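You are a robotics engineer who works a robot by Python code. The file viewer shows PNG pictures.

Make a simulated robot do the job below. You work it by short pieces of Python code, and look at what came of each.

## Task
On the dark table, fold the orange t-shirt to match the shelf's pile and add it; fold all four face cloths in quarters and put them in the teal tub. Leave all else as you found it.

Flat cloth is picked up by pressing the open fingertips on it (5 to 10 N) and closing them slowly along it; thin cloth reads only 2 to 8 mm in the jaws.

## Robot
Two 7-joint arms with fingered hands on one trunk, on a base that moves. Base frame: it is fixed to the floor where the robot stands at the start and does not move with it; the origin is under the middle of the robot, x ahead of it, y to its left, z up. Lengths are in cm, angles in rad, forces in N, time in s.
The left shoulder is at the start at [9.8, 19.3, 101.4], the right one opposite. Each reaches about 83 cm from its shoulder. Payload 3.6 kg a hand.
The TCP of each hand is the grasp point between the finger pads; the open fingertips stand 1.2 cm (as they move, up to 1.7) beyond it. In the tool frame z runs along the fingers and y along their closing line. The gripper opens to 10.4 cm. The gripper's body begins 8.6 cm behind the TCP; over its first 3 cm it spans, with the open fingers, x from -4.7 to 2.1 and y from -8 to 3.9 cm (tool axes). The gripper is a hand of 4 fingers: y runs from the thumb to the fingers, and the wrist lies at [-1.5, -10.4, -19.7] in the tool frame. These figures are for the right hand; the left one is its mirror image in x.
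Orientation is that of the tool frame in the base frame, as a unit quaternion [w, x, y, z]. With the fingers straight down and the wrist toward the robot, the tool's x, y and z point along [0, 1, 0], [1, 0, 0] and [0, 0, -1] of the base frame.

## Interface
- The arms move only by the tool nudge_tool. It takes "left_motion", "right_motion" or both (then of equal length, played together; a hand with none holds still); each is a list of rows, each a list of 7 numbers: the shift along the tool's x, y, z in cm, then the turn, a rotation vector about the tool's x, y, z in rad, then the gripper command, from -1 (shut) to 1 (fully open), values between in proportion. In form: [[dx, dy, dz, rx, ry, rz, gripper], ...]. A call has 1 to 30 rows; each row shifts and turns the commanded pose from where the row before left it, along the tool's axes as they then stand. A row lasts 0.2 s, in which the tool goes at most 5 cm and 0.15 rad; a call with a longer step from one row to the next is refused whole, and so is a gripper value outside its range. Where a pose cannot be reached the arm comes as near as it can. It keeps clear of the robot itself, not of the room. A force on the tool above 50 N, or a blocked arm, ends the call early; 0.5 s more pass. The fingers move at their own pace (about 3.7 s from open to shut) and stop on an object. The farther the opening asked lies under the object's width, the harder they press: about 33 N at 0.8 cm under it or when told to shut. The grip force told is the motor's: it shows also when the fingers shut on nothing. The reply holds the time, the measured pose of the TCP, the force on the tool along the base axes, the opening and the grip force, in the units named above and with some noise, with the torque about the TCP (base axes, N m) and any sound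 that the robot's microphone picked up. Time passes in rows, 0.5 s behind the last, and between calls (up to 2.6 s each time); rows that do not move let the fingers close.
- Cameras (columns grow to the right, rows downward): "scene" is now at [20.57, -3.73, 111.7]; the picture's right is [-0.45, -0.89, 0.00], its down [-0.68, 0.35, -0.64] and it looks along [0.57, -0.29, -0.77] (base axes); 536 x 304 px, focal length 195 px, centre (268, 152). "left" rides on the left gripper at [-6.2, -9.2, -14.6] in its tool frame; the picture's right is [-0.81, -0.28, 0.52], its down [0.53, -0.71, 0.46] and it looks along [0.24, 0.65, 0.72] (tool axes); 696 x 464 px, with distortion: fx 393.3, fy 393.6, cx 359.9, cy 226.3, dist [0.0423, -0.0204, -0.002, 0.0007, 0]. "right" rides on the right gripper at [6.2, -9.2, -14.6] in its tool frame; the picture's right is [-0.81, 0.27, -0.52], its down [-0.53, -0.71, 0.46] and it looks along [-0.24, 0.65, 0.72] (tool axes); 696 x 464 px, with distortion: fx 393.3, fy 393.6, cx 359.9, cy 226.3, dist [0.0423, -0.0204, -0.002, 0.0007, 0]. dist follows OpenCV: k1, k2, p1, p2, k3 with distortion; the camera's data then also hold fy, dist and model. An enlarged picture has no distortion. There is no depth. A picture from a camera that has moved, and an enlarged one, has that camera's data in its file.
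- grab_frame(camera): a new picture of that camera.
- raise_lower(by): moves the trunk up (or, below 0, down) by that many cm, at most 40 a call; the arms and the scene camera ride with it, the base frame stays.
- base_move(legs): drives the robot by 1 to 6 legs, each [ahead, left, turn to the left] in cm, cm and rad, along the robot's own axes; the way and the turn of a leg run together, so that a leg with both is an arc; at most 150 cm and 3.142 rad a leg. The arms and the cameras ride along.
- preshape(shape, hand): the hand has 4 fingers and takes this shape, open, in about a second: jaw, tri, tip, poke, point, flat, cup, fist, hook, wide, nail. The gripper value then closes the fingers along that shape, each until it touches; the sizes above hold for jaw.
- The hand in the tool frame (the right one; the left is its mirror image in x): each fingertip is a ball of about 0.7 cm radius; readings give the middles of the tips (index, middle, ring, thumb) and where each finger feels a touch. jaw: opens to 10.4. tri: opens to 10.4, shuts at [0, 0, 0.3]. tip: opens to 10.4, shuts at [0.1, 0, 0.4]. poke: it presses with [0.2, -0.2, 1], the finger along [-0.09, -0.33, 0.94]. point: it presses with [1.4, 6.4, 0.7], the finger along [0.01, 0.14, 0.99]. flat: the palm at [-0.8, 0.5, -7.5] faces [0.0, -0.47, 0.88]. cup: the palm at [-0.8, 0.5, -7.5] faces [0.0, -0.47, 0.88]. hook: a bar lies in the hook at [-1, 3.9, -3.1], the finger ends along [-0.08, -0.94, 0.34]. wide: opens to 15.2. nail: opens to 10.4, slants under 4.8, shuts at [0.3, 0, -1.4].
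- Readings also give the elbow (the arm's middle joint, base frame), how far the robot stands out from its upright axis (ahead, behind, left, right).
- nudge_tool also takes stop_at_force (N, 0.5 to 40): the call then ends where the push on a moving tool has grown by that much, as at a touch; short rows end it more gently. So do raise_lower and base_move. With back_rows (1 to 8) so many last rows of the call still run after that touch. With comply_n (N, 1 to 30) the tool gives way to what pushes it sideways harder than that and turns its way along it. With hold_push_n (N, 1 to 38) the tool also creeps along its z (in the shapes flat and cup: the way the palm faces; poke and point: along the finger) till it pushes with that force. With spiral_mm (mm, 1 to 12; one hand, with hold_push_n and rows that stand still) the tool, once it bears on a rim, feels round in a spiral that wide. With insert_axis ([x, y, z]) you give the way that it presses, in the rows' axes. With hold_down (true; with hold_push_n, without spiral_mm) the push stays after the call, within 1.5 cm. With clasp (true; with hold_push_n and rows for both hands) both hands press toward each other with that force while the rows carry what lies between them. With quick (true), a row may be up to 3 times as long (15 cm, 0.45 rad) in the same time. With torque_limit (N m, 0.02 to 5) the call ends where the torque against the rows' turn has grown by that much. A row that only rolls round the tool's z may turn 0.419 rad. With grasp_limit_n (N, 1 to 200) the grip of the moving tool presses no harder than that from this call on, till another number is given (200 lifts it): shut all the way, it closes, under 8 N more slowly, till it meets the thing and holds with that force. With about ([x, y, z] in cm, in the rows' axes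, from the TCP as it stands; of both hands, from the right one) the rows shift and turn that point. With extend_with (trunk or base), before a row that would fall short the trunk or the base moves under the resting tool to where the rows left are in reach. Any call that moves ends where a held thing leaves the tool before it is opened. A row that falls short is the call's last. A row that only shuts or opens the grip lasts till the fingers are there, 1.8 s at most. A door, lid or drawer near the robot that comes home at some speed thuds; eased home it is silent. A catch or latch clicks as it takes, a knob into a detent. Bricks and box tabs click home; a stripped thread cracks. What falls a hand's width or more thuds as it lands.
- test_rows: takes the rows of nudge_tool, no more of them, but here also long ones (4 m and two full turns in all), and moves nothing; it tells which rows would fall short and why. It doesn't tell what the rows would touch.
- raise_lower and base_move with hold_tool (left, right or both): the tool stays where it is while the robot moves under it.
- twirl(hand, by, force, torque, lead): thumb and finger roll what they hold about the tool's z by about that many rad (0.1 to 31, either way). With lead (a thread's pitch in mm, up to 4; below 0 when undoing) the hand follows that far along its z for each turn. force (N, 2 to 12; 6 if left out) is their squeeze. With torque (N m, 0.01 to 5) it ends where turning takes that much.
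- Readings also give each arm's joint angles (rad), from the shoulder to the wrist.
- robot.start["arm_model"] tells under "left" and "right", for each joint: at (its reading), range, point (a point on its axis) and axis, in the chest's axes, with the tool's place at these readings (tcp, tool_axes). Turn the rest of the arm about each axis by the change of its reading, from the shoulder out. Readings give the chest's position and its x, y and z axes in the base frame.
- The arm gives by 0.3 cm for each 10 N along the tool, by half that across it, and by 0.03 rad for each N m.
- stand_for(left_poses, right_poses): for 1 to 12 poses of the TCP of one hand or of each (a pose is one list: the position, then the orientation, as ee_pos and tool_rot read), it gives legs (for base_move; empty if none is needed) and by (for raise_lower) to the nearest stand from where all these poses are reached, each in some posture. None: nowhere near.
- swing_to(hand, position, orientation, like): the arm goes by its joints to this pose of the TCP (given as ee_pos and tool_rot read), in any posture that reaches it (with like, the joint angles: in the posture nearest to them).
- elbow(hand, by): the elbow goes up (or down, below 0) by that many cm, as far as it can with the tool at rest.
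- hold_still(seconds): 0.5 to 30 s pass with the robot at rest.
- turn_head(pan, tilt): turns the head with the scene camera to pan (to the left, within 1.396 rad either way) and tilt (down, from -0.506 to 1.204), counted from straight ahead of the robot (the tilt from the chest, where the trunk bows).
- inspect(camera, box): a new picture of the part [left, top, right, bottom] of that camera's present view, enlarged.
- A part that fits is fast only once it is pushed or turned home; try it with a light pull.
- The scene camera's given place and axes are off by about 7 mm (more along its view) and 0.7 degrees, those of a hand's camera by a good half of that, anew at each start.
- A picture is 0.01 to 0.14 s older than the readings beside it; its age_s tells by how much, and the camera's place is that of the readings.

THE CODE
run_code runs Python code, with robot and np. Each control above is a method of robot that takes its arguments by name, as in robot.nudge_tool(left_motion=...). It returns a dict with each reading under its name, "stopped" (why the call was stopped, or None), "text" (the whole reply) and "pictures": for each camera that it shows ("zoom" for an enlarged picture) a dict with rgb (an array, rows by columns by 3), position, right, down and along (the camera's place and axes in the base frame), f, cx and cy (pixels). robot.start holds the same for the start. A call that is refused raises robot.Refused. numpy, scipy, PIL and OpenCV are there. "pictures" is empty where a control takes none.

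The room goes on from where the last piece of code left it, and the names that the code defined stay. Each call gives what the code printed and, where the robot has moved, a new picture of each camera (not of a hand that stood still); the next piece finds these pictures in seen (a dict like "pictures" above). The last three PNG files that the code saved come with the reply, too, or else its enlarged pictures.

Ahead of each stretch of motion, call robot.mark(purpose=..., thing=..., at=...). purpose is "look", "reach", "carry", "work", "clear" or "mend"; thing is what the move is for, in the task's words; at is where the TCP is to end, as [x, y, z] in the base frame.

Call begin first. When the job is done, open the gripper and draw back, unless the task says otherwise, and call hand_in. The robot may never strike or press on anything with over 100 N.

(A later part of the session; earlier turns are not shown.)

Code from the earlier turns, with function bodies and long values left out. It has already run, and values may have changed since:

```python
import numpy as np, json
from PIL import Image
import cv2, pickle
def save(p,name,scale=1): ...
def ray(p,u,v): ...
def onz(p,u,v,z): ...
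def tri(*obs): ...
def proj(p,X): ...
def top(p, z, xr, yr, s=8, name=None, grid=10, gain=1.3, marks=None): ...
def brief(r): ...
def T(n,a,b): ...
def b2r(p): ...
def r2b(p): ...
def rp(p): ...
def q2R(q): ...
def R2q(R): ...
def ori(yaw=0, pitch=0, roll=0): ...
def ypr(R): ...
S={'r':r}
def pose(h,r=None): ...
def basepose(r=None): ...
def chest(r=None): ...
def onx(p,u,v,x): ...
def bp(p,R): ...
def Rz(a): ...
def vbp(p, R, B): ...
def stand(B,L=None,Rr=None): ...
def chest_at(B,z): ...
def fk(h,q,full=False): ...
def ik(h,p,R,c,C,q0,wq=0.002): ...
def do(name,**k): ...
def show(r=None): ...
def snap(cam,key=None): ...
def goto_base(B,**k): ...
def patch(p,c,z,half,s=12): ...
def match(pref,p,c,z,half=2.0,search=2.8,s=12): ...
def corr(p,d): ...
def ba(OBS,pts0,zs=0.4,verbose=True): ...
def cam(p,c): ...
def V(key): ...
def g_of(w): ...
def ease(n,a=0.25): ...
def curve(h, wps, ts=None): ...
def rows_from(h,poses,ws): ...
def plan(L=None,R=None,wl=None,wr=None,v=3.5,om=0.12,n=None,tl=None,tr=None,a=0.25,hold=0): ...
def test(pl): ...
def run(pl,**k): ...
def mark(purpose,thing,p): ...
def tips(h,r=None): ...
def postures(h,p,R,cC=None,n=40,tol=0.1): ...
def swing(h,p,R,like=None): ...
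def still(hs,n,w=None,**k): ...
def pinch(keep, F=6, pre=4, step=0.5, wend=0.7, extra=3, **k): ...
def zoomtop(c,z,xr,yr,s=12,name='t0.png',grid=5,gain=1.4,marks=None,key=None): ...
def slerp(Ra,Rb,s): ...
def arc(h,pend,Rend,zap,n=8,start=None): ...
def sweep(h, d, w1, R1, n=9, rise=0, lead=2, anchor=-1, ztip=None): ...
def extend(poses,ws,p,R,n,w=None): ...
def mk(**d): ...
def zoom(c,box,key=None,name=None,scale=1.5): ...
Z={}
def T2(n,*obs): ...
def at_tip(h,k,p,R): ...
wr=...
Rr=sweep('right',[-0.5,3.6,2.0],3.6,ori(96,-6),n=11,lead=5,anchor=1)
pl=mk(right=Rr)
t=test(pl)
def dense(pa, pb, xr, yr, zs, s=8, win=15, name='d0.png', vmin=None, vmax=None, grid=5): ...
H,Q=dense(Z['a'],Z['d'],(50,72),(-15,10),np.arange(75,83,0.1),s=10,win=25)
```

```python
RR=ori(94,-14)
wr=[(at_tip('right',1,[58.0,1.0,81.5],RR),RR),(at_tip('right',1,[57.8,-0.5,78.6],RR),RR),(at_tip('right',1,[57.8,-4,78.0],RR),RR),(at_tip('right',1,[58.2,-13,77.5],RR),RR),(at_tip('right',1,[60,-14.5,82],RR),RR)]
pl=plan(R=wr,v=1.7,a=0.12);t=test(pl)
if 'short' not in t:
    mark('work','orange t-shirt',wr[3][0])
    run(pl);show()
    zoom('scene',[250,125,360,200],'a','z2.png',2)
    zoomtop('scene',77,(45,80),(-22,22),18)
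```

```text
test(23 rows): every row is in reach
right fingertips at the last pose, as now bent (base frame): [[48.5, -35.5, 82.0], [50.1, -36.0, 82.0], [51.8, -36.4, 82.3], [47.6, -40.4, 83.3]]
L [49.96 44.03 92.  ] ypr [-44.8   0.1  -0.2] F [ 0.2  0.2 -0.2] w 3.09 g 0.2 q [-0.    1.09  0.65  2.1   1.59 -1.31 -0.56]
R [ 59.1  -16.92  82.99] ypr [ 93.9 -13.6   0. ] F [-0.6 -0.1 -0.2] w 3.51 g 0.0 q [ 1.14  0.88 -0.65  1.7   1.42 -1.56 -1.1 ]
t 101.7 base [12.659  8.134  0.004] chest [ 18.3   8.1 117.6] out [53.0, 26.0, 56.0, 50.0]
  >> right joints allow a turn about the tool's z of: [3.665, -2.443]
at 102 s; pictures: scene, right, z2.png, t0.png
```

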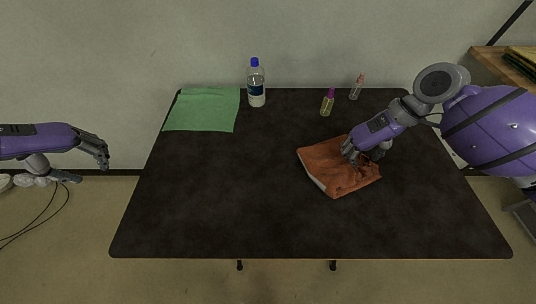

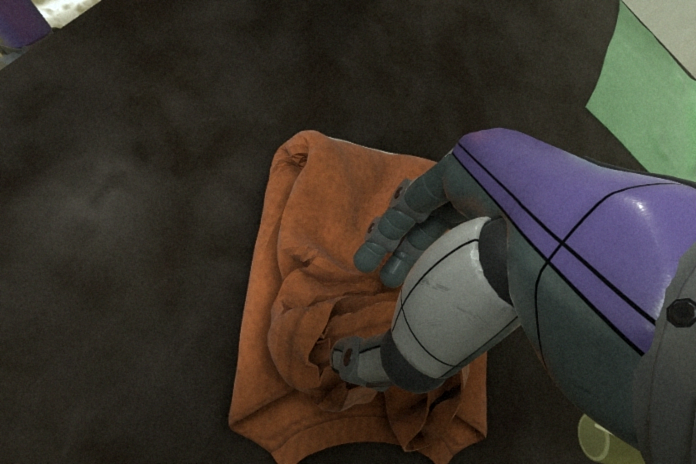

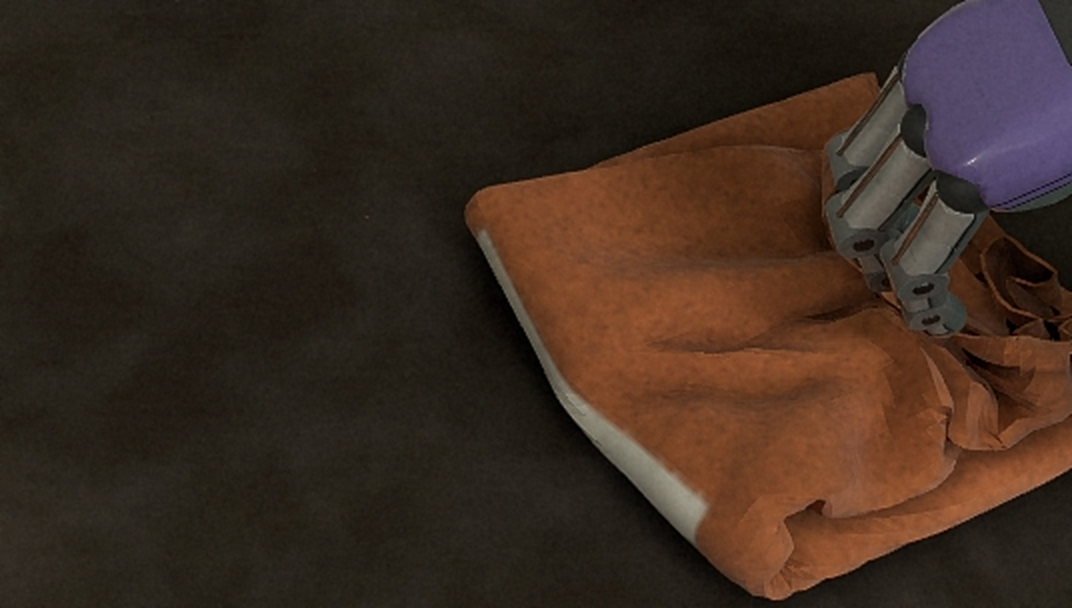

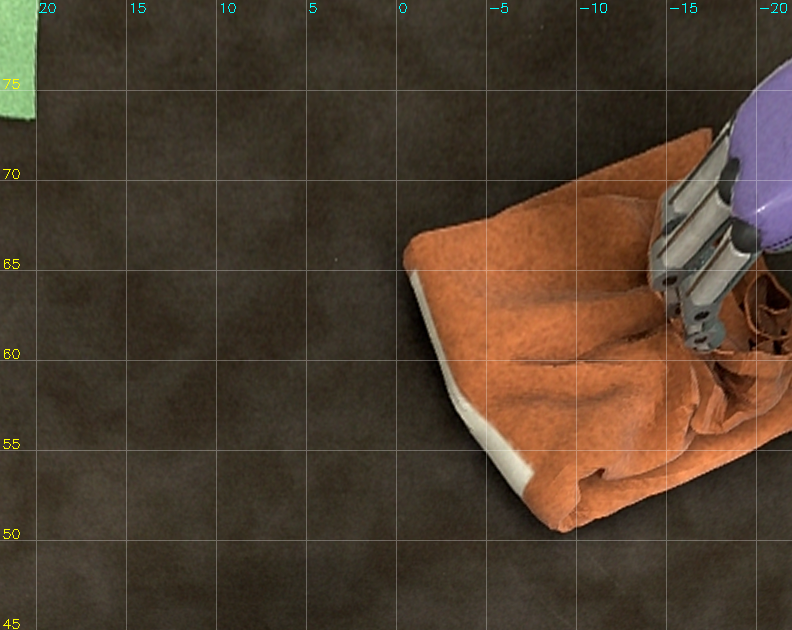

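```python
zoom('scene',[285,120,405,205],'a','z2.png',2);zoom('right',[150,110,550,464],'d','z1.png',1.5)
top(Z['d'],76.5,(45,80),(-32,5),20,'t0.png',grid=5,gain=1.5);
```

```text
at 102 s; pictures: z2.png, z1.png, t0.png
```

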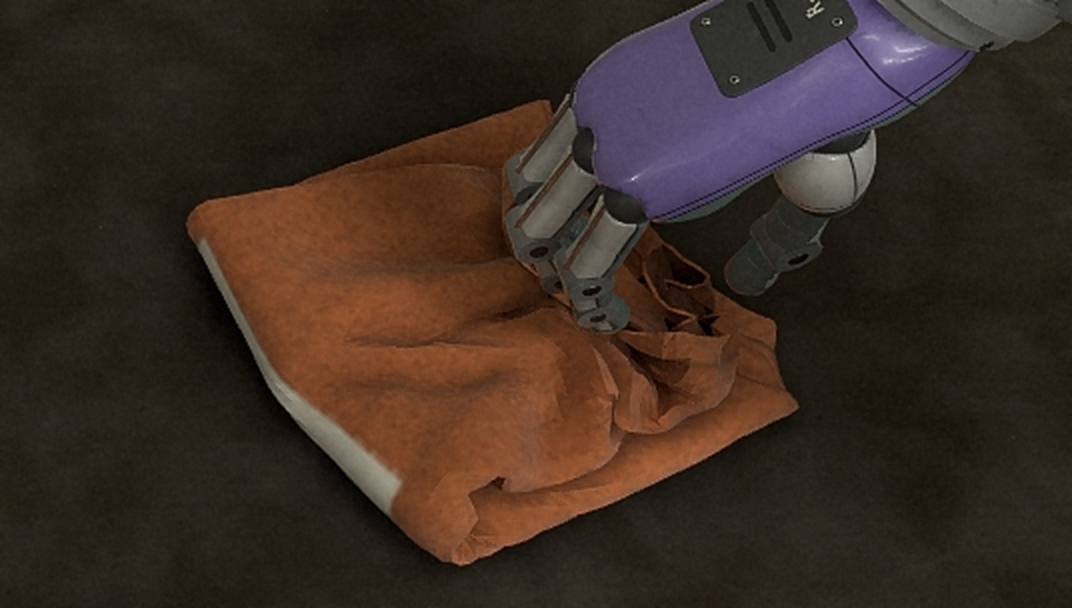

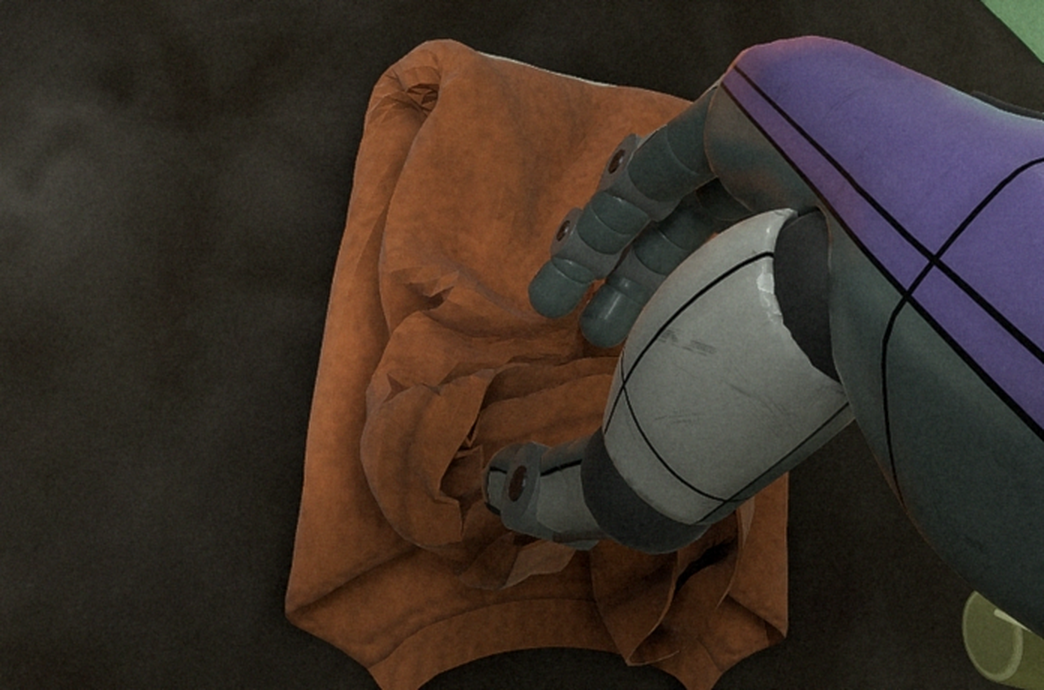

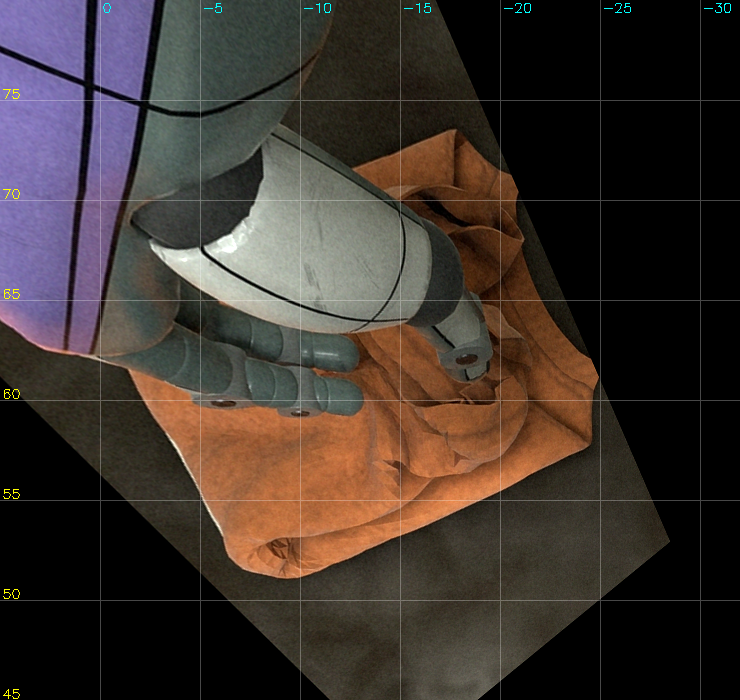

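```python
def two_tip(F,T,yaw):
    # pose and opening that put the finger tips' middle at F and the thumb tip's middle at T
    F=np.asarray(F,float);T=np.asarray(T,float);d=F-T;L=np.linalg.norm(d)
    R=ori(yaw,np.degrees(np.arcsin(d[2]/L)));return (F+T)/2-R@[0,0,0.35],R,L-1.5
ax=np.array([0.38,-0.925,0]);cr=np.array([57.9,-3.2,0])
F0=cr-ax*1.4+[0,0,75.7];T0=cr+ax*4.3+[0,0,77.8]
p,R,w=two_tip(F0,T0,112);print(p,ypr(R),w)
pl=plan(R=[([58.5,-10,83.5],ori(103,-17)),(p+[0,0,3],R)],wr=w,v=2.5);t=test(pl)
if 'short' not in t:
    mark('reach','orange t-shirt',p)
    run(pl);show();print(tips('right'))
    zoom('right',[150,150,550,464],'d','z1.png',1.5);zoom('scene',[275,120,395,205],'a','z2.png',2)
    top(Z['d'],76.2,(46,72),(-16,6),26,'t0.png',grid=2,gain=1.5,marks=list(tips('right')))
```

```text
[58.406 -4.429 77.078] [112.  -20.2   0. ] 4.574603875974133
test(7 rows): every row is in reach
right fingertips at the last pose, as now bent (base frame): [[51.8, -23.9, 78.8], [53.5, -23.9, 78.8], [55.2, -23.6, 79.1], [52.4, -28.6, 80.7]]
L [49.96 44.03 92.  ] ypr [-44.8   0.1  -0.2] F [ 0.3  0.2 -0.1] w 3.09 g 0.0 q [-0.    1.09  0.65  2.1   1.59 -1.31 -0.56]
R [58.34 -4.44 79.99] ypr [112.4 -20.3   0. ] F [-1.3 -0.2  0.2] w 4.5 g 0.1 q [ 1.24  0.58 -0.9   1.72  1.19 -1.65 -1.08]
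t 103.6 base [12.659  8.134  0.004] chest [ 18.3   8.1 117.6] out [53.0, 26.0, 56.0, 42.0]
  >> right joints allow a turn about the tool's z of: [3.491, -2.618]
[[56.658 -2.206 78.521]
 [58.37  -1.558 78.581]
 [59.874 -0.825 78.924]
 [59.549 -7.237 80.87 ]]
at 104 s; pictures: scene, right, z1.png, z2.png, t0.png
```

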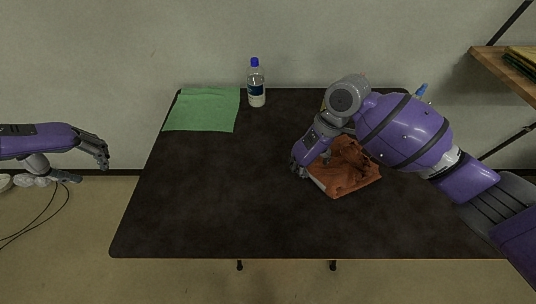

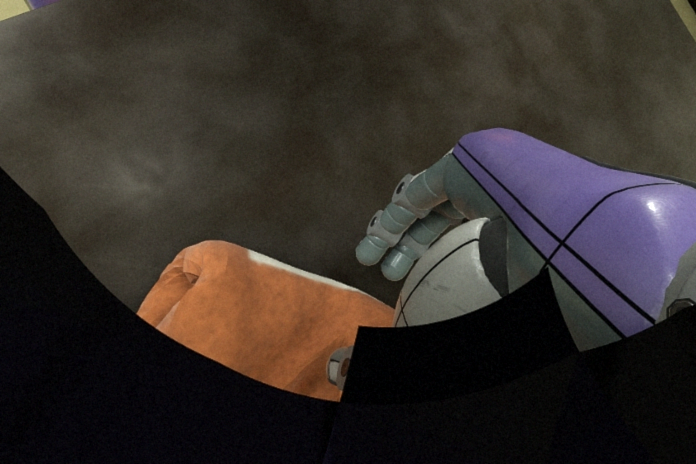

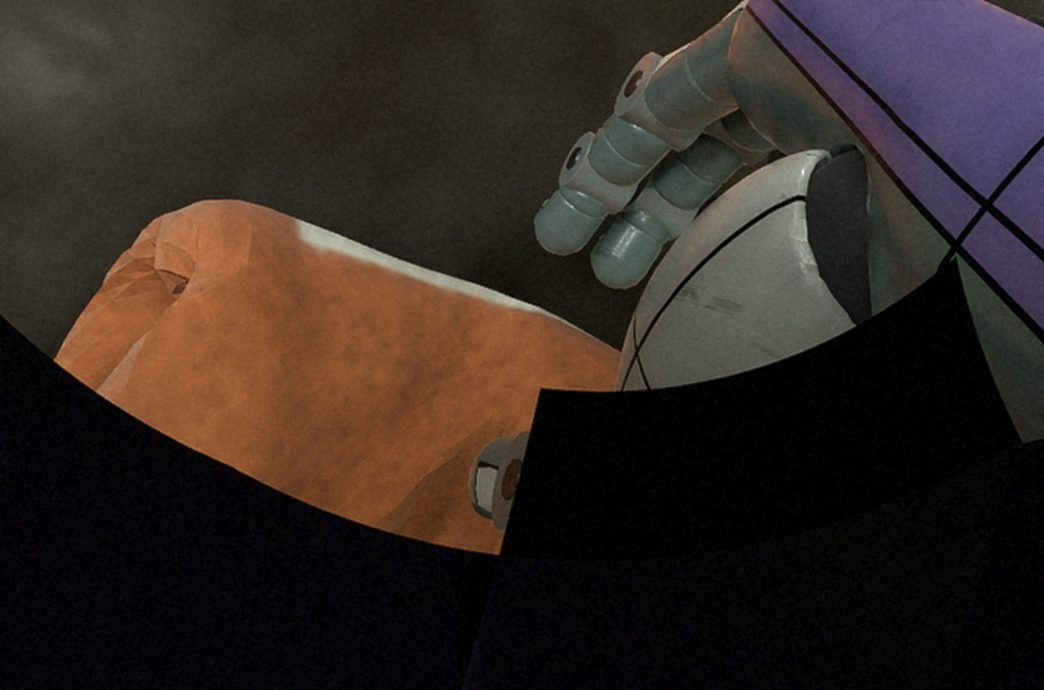

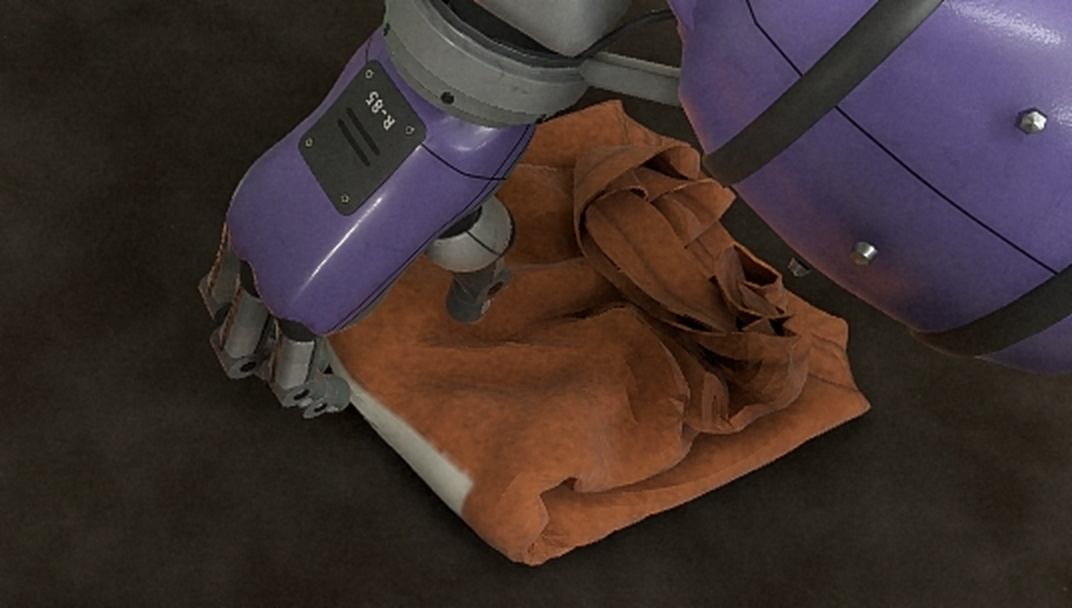

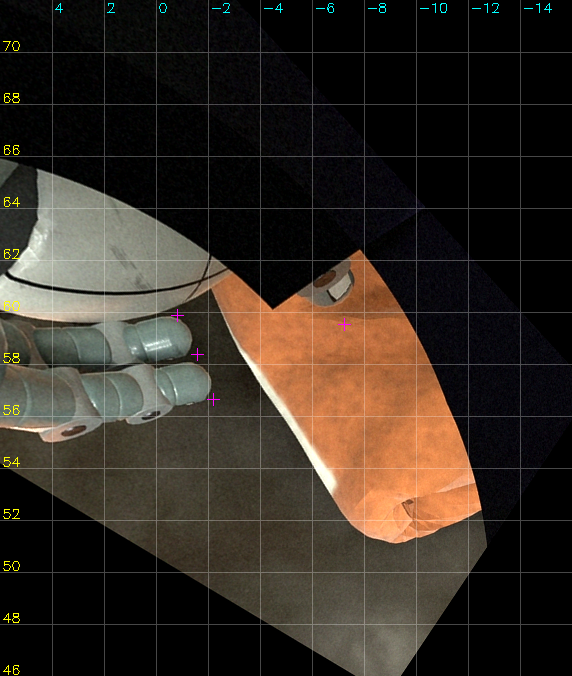

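```python
cr=np.array([58.0,-3.6,0])
poses=[];ws=[]
T0=cr+ax*4.3+[0,0,77.75];F0=cr-ax*1.4+[0,0,75.72]
p,R,w=two_tip(F0,T0,112)
poses,ws=extend([pose('right')],[w],p,R,4);poses=poses[1:];ws=ws[1:]
N=8
for i in range(1,N+1):
    s=i/N;T=T0.copy();T[2]=77.75-0.85*min(1,s*1.6);F=F0+ax*3.6*s
    p,R,w=two_tip(F,T,112);poses.append((p,R));ws.append(w)
print(ypr(R),w)
for i in range(3): poses.append((p+[0,0,0.1*(i+1)],R));ws.append(0)
pl=mk(right=(poses,ws));t=test(pl)
if 'short' not in t:
    run(pl,stop_at_force=25,grasp_limit_n=22);show();print(S['r']['right_fingertips'])
    zoom('scene',[275,120,395,205],'a','z2.png',2)
```

```text
[112.  -29.3   0. ] 0.9088400216701835
test(15 rows): every row is in reach
right fingertips at the last pose, as now bent (base frame): [[51.8, -25.8, 75.2], [53.5, -25.9, 75.2], [55.2, -25.7, 75.5], [52.4, -31.1, 78.2]]
L [49.96 44.03 92.  ] ypr [-44.8   0.1  -0.2] F [ 0.4  0.2 -0.1] w 3.09 g 0.1 q [-0.    1.09  0.65  2.1   1.59 -1.31 -0.56]
R [59.16 -6.43 77.  ] ypr [111.8 -29.4   0. ] F [-1.6 -0.4  0.3] w 0.75 g 22.6 q [ 1.24  0.57 -0.98  1.69  1.03 -1.63 -1.07]
t 107.5 base [12.659  8.134  0.004] chest [ 18.3   8.1 117.6] out [53.0, 26.0, 56.0, 42.0]
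  >> right joints allow a turn about the tool's z of: [3.84, -2.618]
[[0.55, 1.2, 0.36], [-1.01, 1.04, 0.38], [-2.82, 0.71, 0.0], [0.23, -0.32, -0.07]]
at 107 s; pictures: scene, right, z2.png
```

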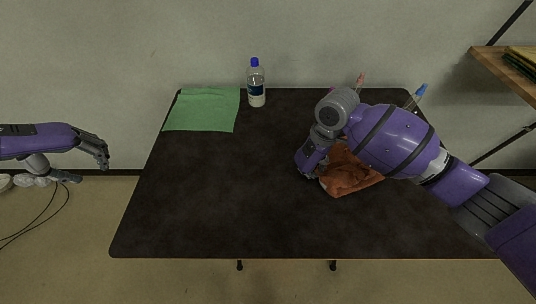

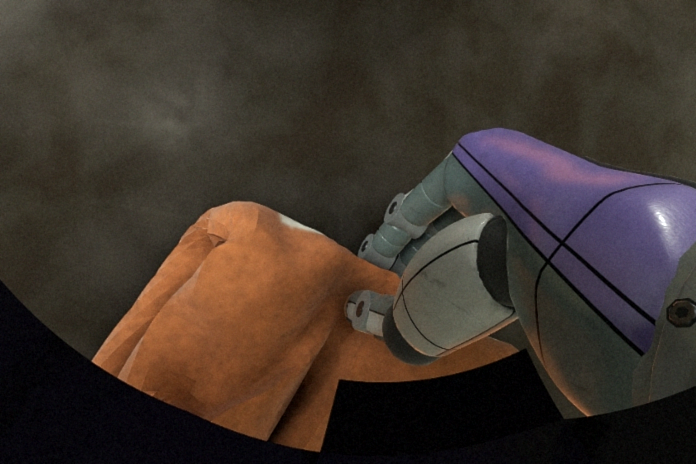

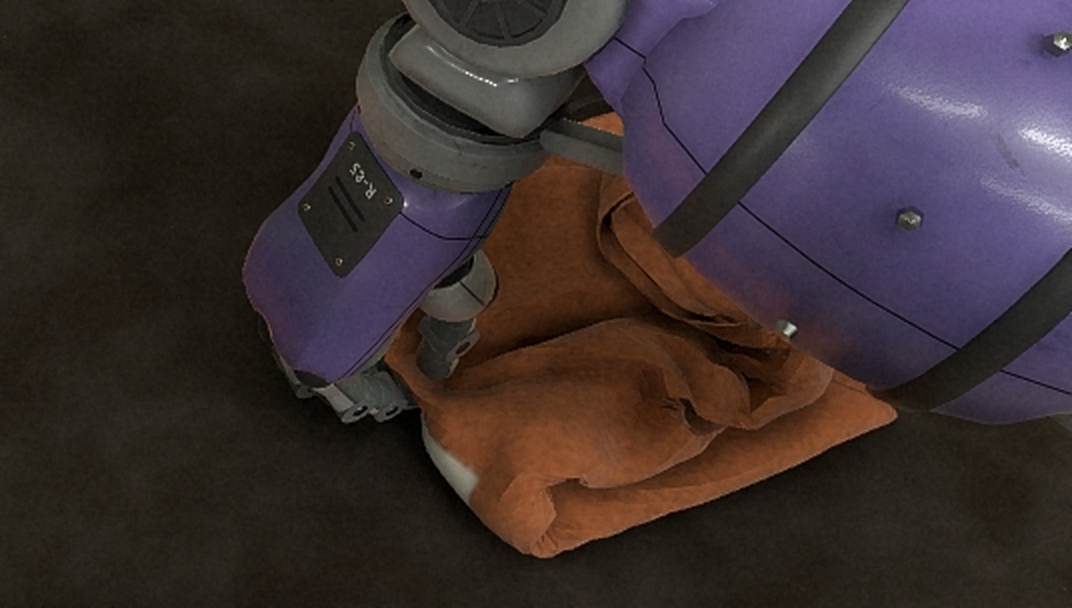

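```python
wr=[([60.3,-9,85],ori(112,-20)),([62,-13,94],ori(108,-8)),([63,-14,102],ori(90,5)),([65,-12,104],ori(45,20)),([66,-10,104],ori(0,30))]
pl=plan(R=wr,v=2.5,om=0.1);t=test(pl)
if 'short' not in t:
    mark('carry','orange t-shirt',wr[-1][0])
    run(pl);show()
    zoom('scene',[260,20,400,170],'a','z2.png',2)
```

```text
test(37 rows): every row is in reach
right fingertips at the last pose, as now bent (base frame): [[58.7, -34.1, 104.3], [57.9, -35.5, 104.2], [56.8, -37.0, 104.3], [57.2, -33.9, 103.8]]
L [49.97 44.03 91.99] ypr [-44.8   0.1  -0.2] F [ 0.3  0.2 -0.2] w 3.09 g 0.2 q [-0.    1.09  0.65  2.1   1.59 -1.31 -0.56]
R [ 65.97 -10.02 103.99] ypr [ 0.1 30.   0.1] F [-0.7 -1.6  0.4] w 0.44 g 21.6 q [ 1.11  0.79 -0.48  2.41  0.3  -1.51  0.85]
t 115.9 base [12.65   8.131  0.004] chest [ 18.3   8.1 117.7] out [56.0, 26.0, 56.0, 48.0]
  >> right joints allow a turn about the tool's z of: [1.571, -4.363]
at 117 s; pictures: scene, right, z2.png
```

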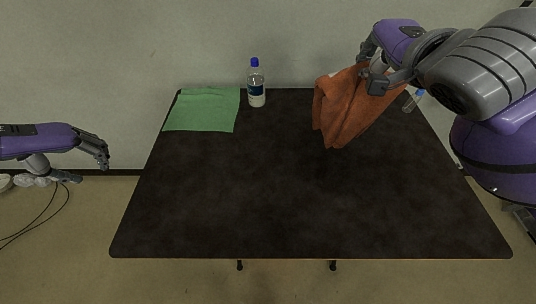

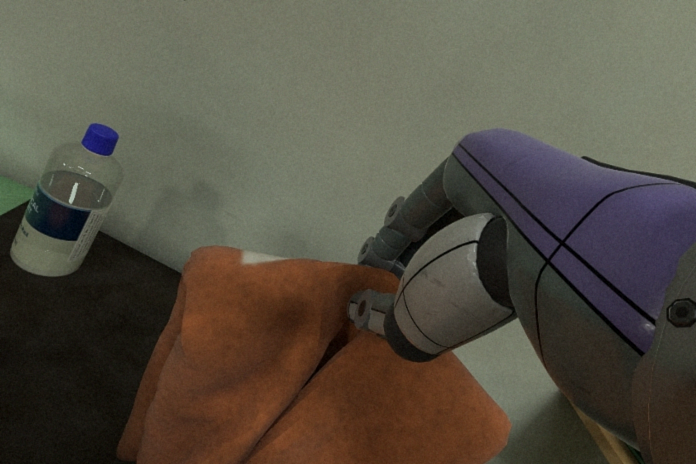

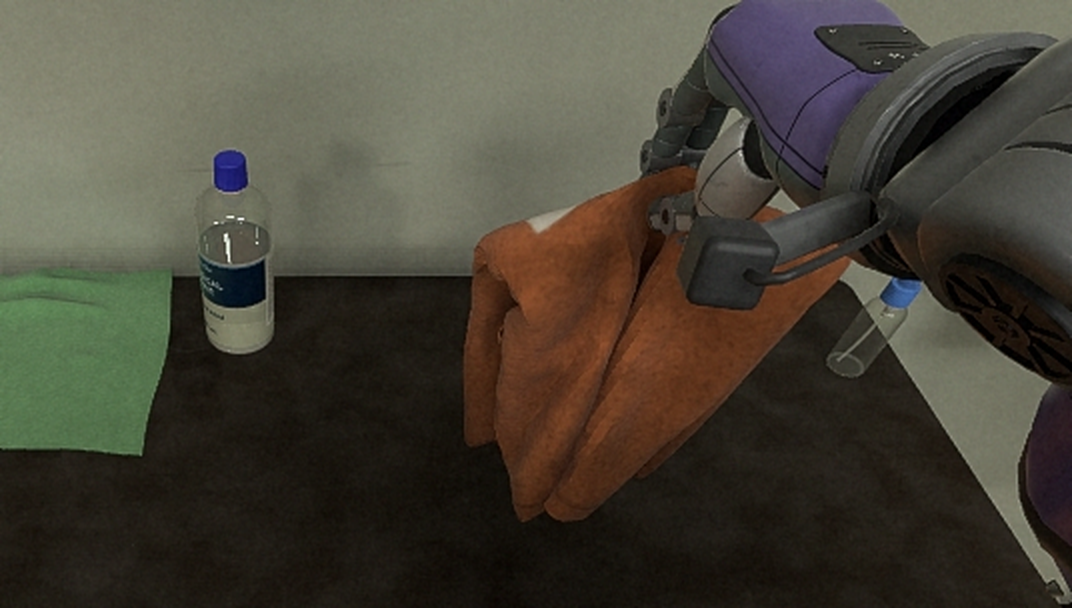

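```python
pl=plan(L=[([58,18,93],ori(-55,28))],v=4.5);t=test(pl)
if 'short' not in t:
    mark('look','orange t-shirt',[58,18,93])
    run(pl);show()
    zoom('scene',[295,45,425,160],'a','z2.png',2)
```

```text
test(8 rows): every row is in reach
left fingertips at the last pose, as now bent (base frame): [[60.3, -7.5, 93.7], [62.0, -7.1, 93.7], [63.6, -6.5, 94.0], [60.0, -3.2, 91.5]]
L [57.9  17.93 92.97] ypr [-55.4  28.    0.2] F [-0.1  0.2  0. ] w 3.12 g 0.0 q [ 0.66  0.83 -0.28  2.24  1.24 -0.87 -0.31]
R [ 65.97 -10.02 104.01] ypr [ 0.1 30.   0.1] F [-0.6 -1.7  0.4] w 0.44 g 21.8 q [ 1.1   0.79 -0.48  2.41  0.3  -1.51  0.84]
t 119.4 base [12.659  8.134  0.004] chest [ 18.2   8.1 117.7] out [56.0, 26.0, 50.0, 48.0]
  >> left joints allow a turn about the tool's z of: [3.491, -1.92]
at 121 s; pictures: scene, left, z2.png
```

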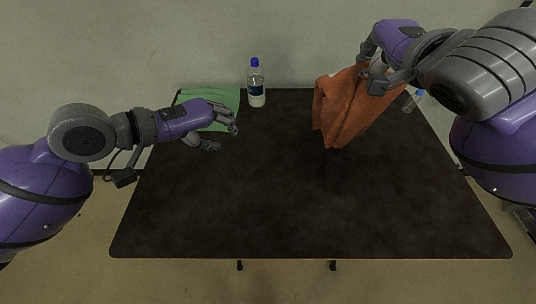

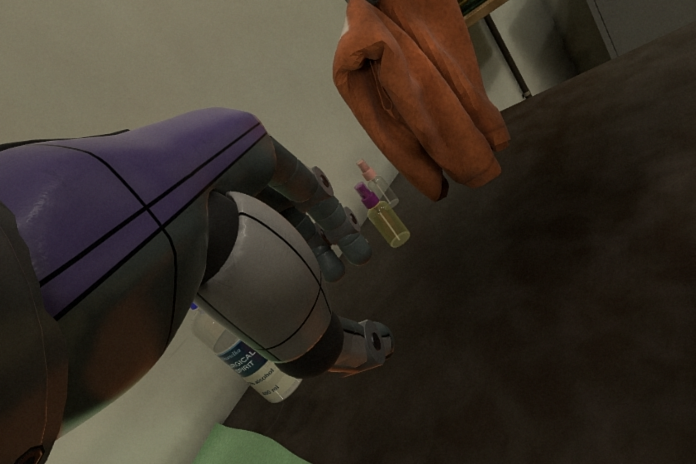

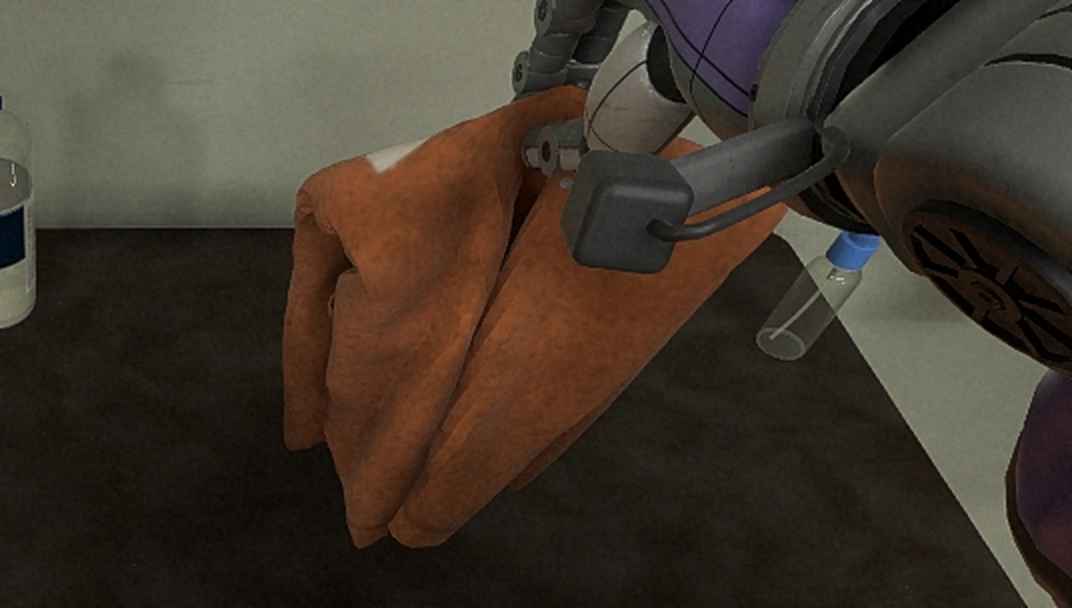

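```python
def upright(p,target,width,name=None,px=(900,700),gain=1.5,key=None):
    o=np.asarray(p['position']);a=np.asarray(target,float)-o;D=np.linalg.norm(a);a/=D
    r=np.cross(a,[0,0,1.]);r/=np.linalg.norm(r);d=np.cross(a,r);f=px[0]*D/width
    q=dict(position=o,right=r,down=d,along=a,f=f,cx=px[0]/2,cy=px[1]/2)
    U,Vv=np.meshgrid(np.arange(px[0]),np.arange(px[1]))
    W=o+D*(a+((U-q['cx'])/f)[...,None]*r+((Vv-q['cy'])/f)[...,None]*d);u,v=proj(p,W)
    im=cv2.remap(np.asarray(p['rgb']).astype(np.uint8),u.astype(np.float32),v.astype(np.float32),cv2.INTER_CUBIC)
    q['rgb']=np.clip(im.astype(float)*gain,0,255).astype(np.uint8)
    if name: Image.fromarray(q['rgb']).save(name)
    if key: Z[key]=q
    return q
def look(c,target,width,name=None,key=None,px=(900,700),gain=1.5):
    p=cam(snap(c),c);q=upright(p,target,width,px=(20,int(20*px[1]/px[0])))
    o=q['position'];D=np.linalg.norm(np.asarray(target)-o)
    C=np.array([o+D*q['along']+sx*width/2*q['right']+sy*width/2*px[1]/px[0]*q['down'] for sx in (-1,0,1) for sy in (-1,0,1)])
    u,v=proj(p,C);H,W=p['rgb'].shape[:2]
    box=[max(0,u.min()),max(0,v.min()),min(W,u.max()),min(H,v.max())]
    if u.min()>-5000 and box[2]-box[0]>20 and box[3]-box[1]>20: p=zoom(c,box)
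    return upright(p,target,width,name,px,gain,key)
look('left',[66,-9,91],34,'z1.png','c',px=(760,760));
```

```text
at 123 s; pictures: z1.png
```

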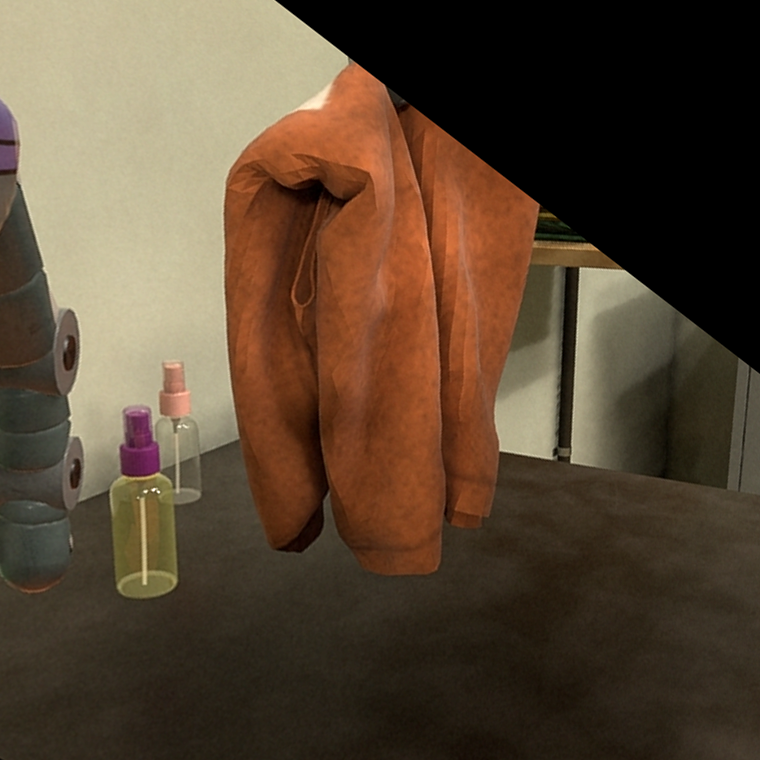

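```python
a=T2('shoulder L',('a',290,447,2),('c',272,549,1))
T2('hem L',('a',358,547,2),('c',435,572,1));T2('hem L2',('a',358,547,2),('c',362,574,1))
T2('hem R',('a',420,547,2),('c',475,527,1))
T2('fold corner L',('a',300,190,2),('c',228,182,1))
T2('print',('a',378,168,2),('c',322,108,1))
print('shoulder R at same z',onz(Z['a'],515/2,490/2,a[2]))
for x_ in (62,64,66): print('fold corner R',onx(Z['a'],783/2,205/2,x_))
```

```text
shoulder L [69.   -4.88 83.63] [0.14, 0.14]
hem L [62.39 -7.68 83.11] [0.01, 0.01]
hem L2 [65.32 -8.3  81.25] [1.27, 1.27]
hem R [ 61.67 -10.35  84.34] [0.12, 0.12]
fold corner L [68.65 -2.25 99.83] [0.03, 0.03]
print [ 65.79  -4.34 102.63] [0.08, 0.08]
shoulder R at same z [ 65.829 -16.422  83.63 ]
fold corner R [ 62.    -17.416 103.827]
fold corner R [ 64.    -19.03  102.413]
fold corner R [ 66.    -20.644 100.999]
at 123 s; pictures: none, as the robot has not moved
```

```python
wr=[([72,-3,99.5],ori(4,25)),([71.5,-1,96.5],ori(4,25)),([68,-1,92],ori(4,28)),([62.5,-1,86.5],ori(3,32)),([56.5,-1,81],ori(2,35)),([52,-1,77.6],ori(0,35))]
wl=[([56,26,92],ori(-50,22))]
pl=plan(L=wl,R=wr,v=2.2,a=0.15);t=test(pl)
if 'short' not in t:
    mark('mend','orange t-shirt',wr[-1][0])
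    run(pl,stop_at_force=None) if False else run(pl);show()
    look('left',[62,-1,77],36,'z1.png','c')
    zoomtop('scene',77,(45,82),(-20,18),20)
```

```text
test(23 rows): every row is in reach
left fingertips at the last pose, as now bent (base frame): [[61.8, 0.6, 92.5], [63.4, 1.2, 92.5], [65.0, 1.8, 92.8], [61.1, 5.0, 90.8]]
right fingertips at the last pose, as now bent (base frame): [[49.1, -20.5, 77.8], [48.4, -21.8, 77.8], [47.1, -23.2, 77.8], [47.7, -20.3, 77.4]]
L [56.04 26.02 92.02] ypr [-49.8  21.9   0. ] F [0.2 0.1 0. ] w 3.12 g 0.0 q [ 0.42  1.04 -0.03  2.26  1.38 -0.82 -0.33]
R [52.02 -0.99 77.52] ypr [-0.  35.1 -0. ] F [-0.7 -1.8  1.8] w 0.44 g 21.5 q [ 0.35  0.63 -0.96  2.19 -0.99 -1.11  1.4 ]
t 127.9 base [12.659  8.134  0.004] chest [ 18.3   8.1 117.7] out [49.0, 26.0, 54.0, 43.0]
  >> left joints allow a turn about the tool's z of: [3.316, -0.698]
  >> right joints allow a turn about the tool's z of: [1.222, -5.411]
at 128 s; pictures: scene, right, left, z1.png, t0.png
```

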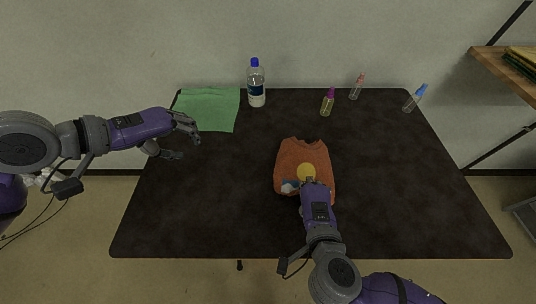

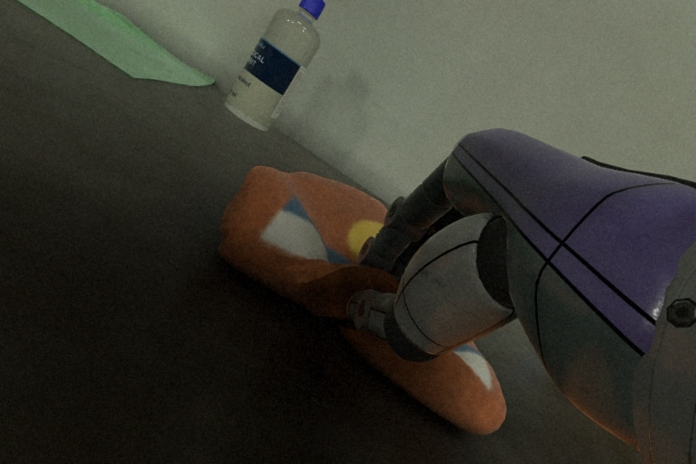

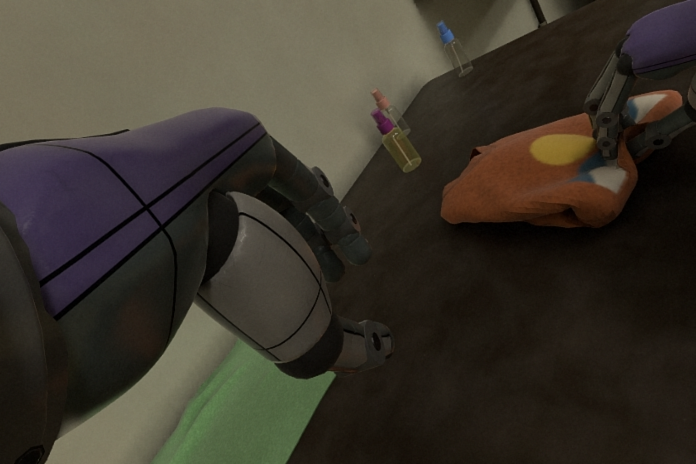

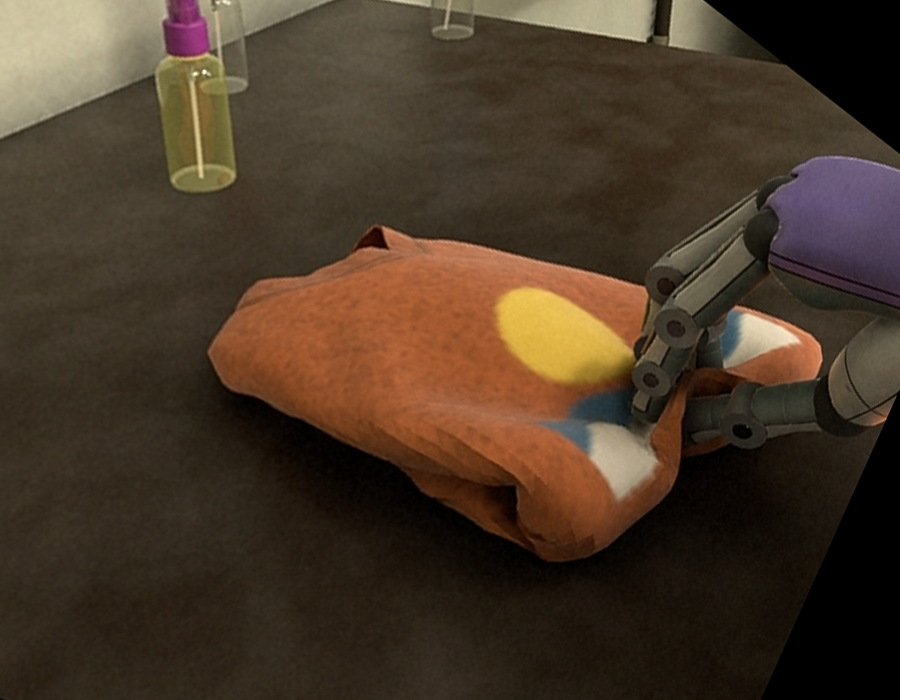

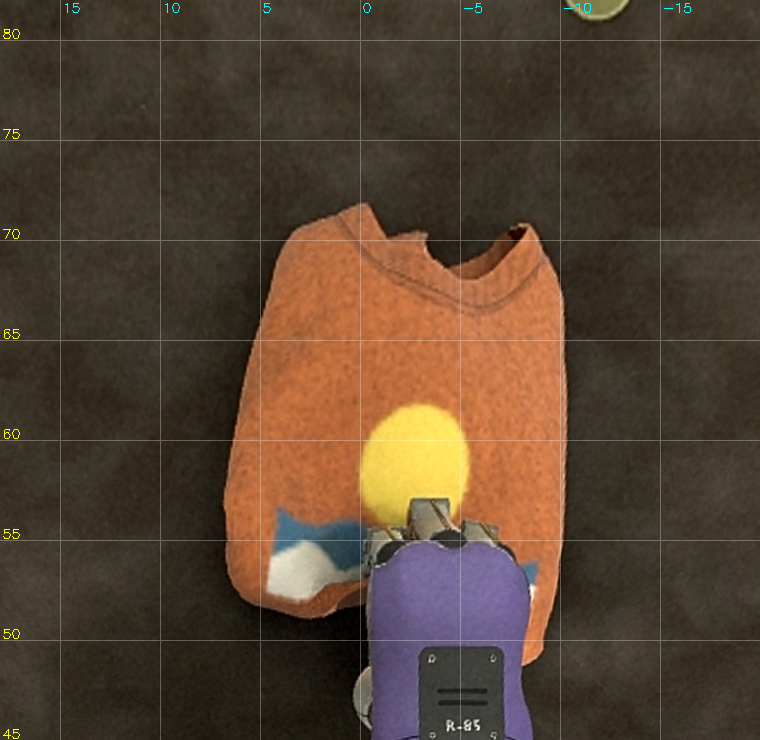

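```python
Rr=sweep('right',[-3.8,0,0.0],4.6,ori(4,28),n=9,lead=4,anchor=-1)
run(mk(right=Rr))
pl=plan(L=[([50,13,85],ori(-30,22)),([49,6,81],ori(-25,22))],R=[([46.5,-5,80.5],ori(10,24)),([46.3,-8,81],ori(15,22))],wl=4.6,wr=4.6,v=3.5);t=test(pl)
if 'short' not in t:
    mark('reach','orange t-shirt',[50,-7,77])
    run(pl);show()
    zoom('scene',[255,125,355,215],'a','z2.png',2)
    zoomtop('scene',77,(42,78),(-20,18),20)
```

```text
test(9 rows): left hand would fall short: row 4, 5 (row 4: joint 4 at its end (1 is at the shoulder); short by 0.6 cm and 0.017 rad; another posture of the arm reaches the last pose; with extend_with the robot looks for a place from which the rows are in reach)
right hand would fall short: row 7 (row 7: joint 4 at its end (1 is at the shoulder); short by 0.8 cm and 0.017 rad; the last pose is in reach with the trunk moved by 5.0 cm; with extend_with the robot looks for a place from which the rows are in reach)
left fingertips at the last pose, as now bent (base frame): [[48.8, -14.9, 81.4], [50.0, -13.8, 81.4], [51.1, -12.5, 81.8], [46.2, -11.3, 79.8]]
right fingertips at the last pose, as now bent (base frame): [[42.9, -24.6, 81.7], [42.7, -26.3, 81.7], [42.3, -27.9, 82.1], [37.2, -24.5, 79.5]]
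at 130 s; pictures: scene, right
```

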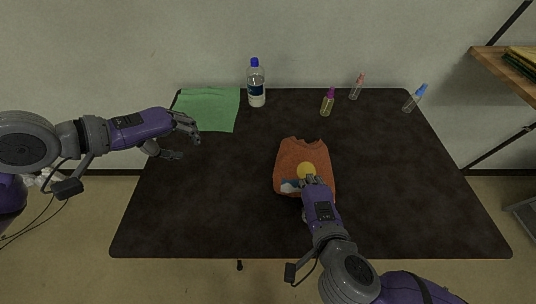

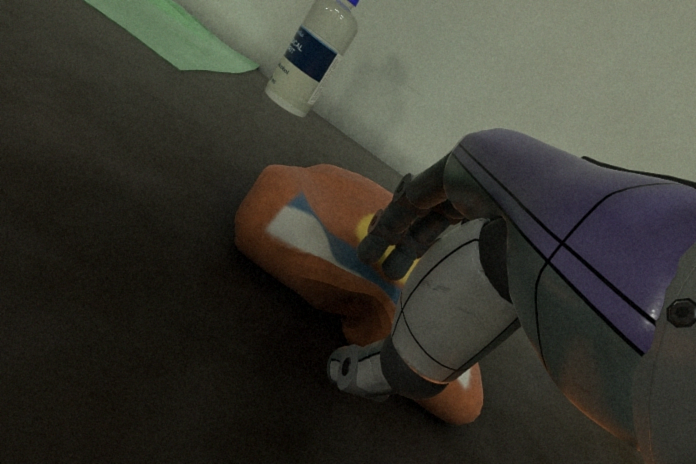

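```python
mark('reach','orange t-shirt',[50,-7,77])
do('raise_lower',by=7,hold_tool='both')
pl=plan(L=[([51,14,84],ori(-32,22)),([49.5,6.5,80],ori(-25,22))],R=[([47,-4.5,80],ori(10,24)),([46.8,-8,80.3],ori(15,22))],wl=4.6,wr=4.6,v=3.5);t=test(pl)
if 'short' not in t:
    run(pl);show()
    zoom('scene',[255,125,355,215],'a','z2.png',2)
    zoomtop('scene',77,(42,78),(-20,18),20)
```

```text
test(9 rows): every row is in reach
left fingertips at the last pose, as now bent (base frame): [[49.4, -14.7, 80.6], [50.7, -13.5, 80.6], [51.8, -12.2, 81.0], [46.9, -11.0, 78.9]]
right fingertips at the last pose, as now bent (base frame): [[43.4, -24.8, 81.1], [43.2, -26.5, 81.1], [42.9, -28.1, 81.5], [37.7, -24.7, 78.9]]
L [49.46  6.5  80.1 ] ypr [-25.3  22.2  -0.1] F [ 0.4  0.4 -0.1] w 4.39 g 0.0 q [-0.01  0.1  -0.5   2.04 -0.15 -0.64  0.08]
R [46.79 -7.96 80.35] ypr [14.9 22.1  0.1] F [-0.3 -1.2  0.9] w 4.45 g 0.1 q [ 0.25  1.04 -0.96  2.2  -0.69 -0.78  1.5 ]
t 134.5 base [12.65   8.131  0.004] chest [ 16.    8.1 125. ] out [42.0, 26.0, 28.0, 52.0]
  >> left joints allow a turn about the tool's z of: [5.236, 0.0]
  >> right joints allow a turn about the tool's z of: [2.269, -1.571]
at 134 s; pictures: scene, right, left, z2.png, t0.png
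```

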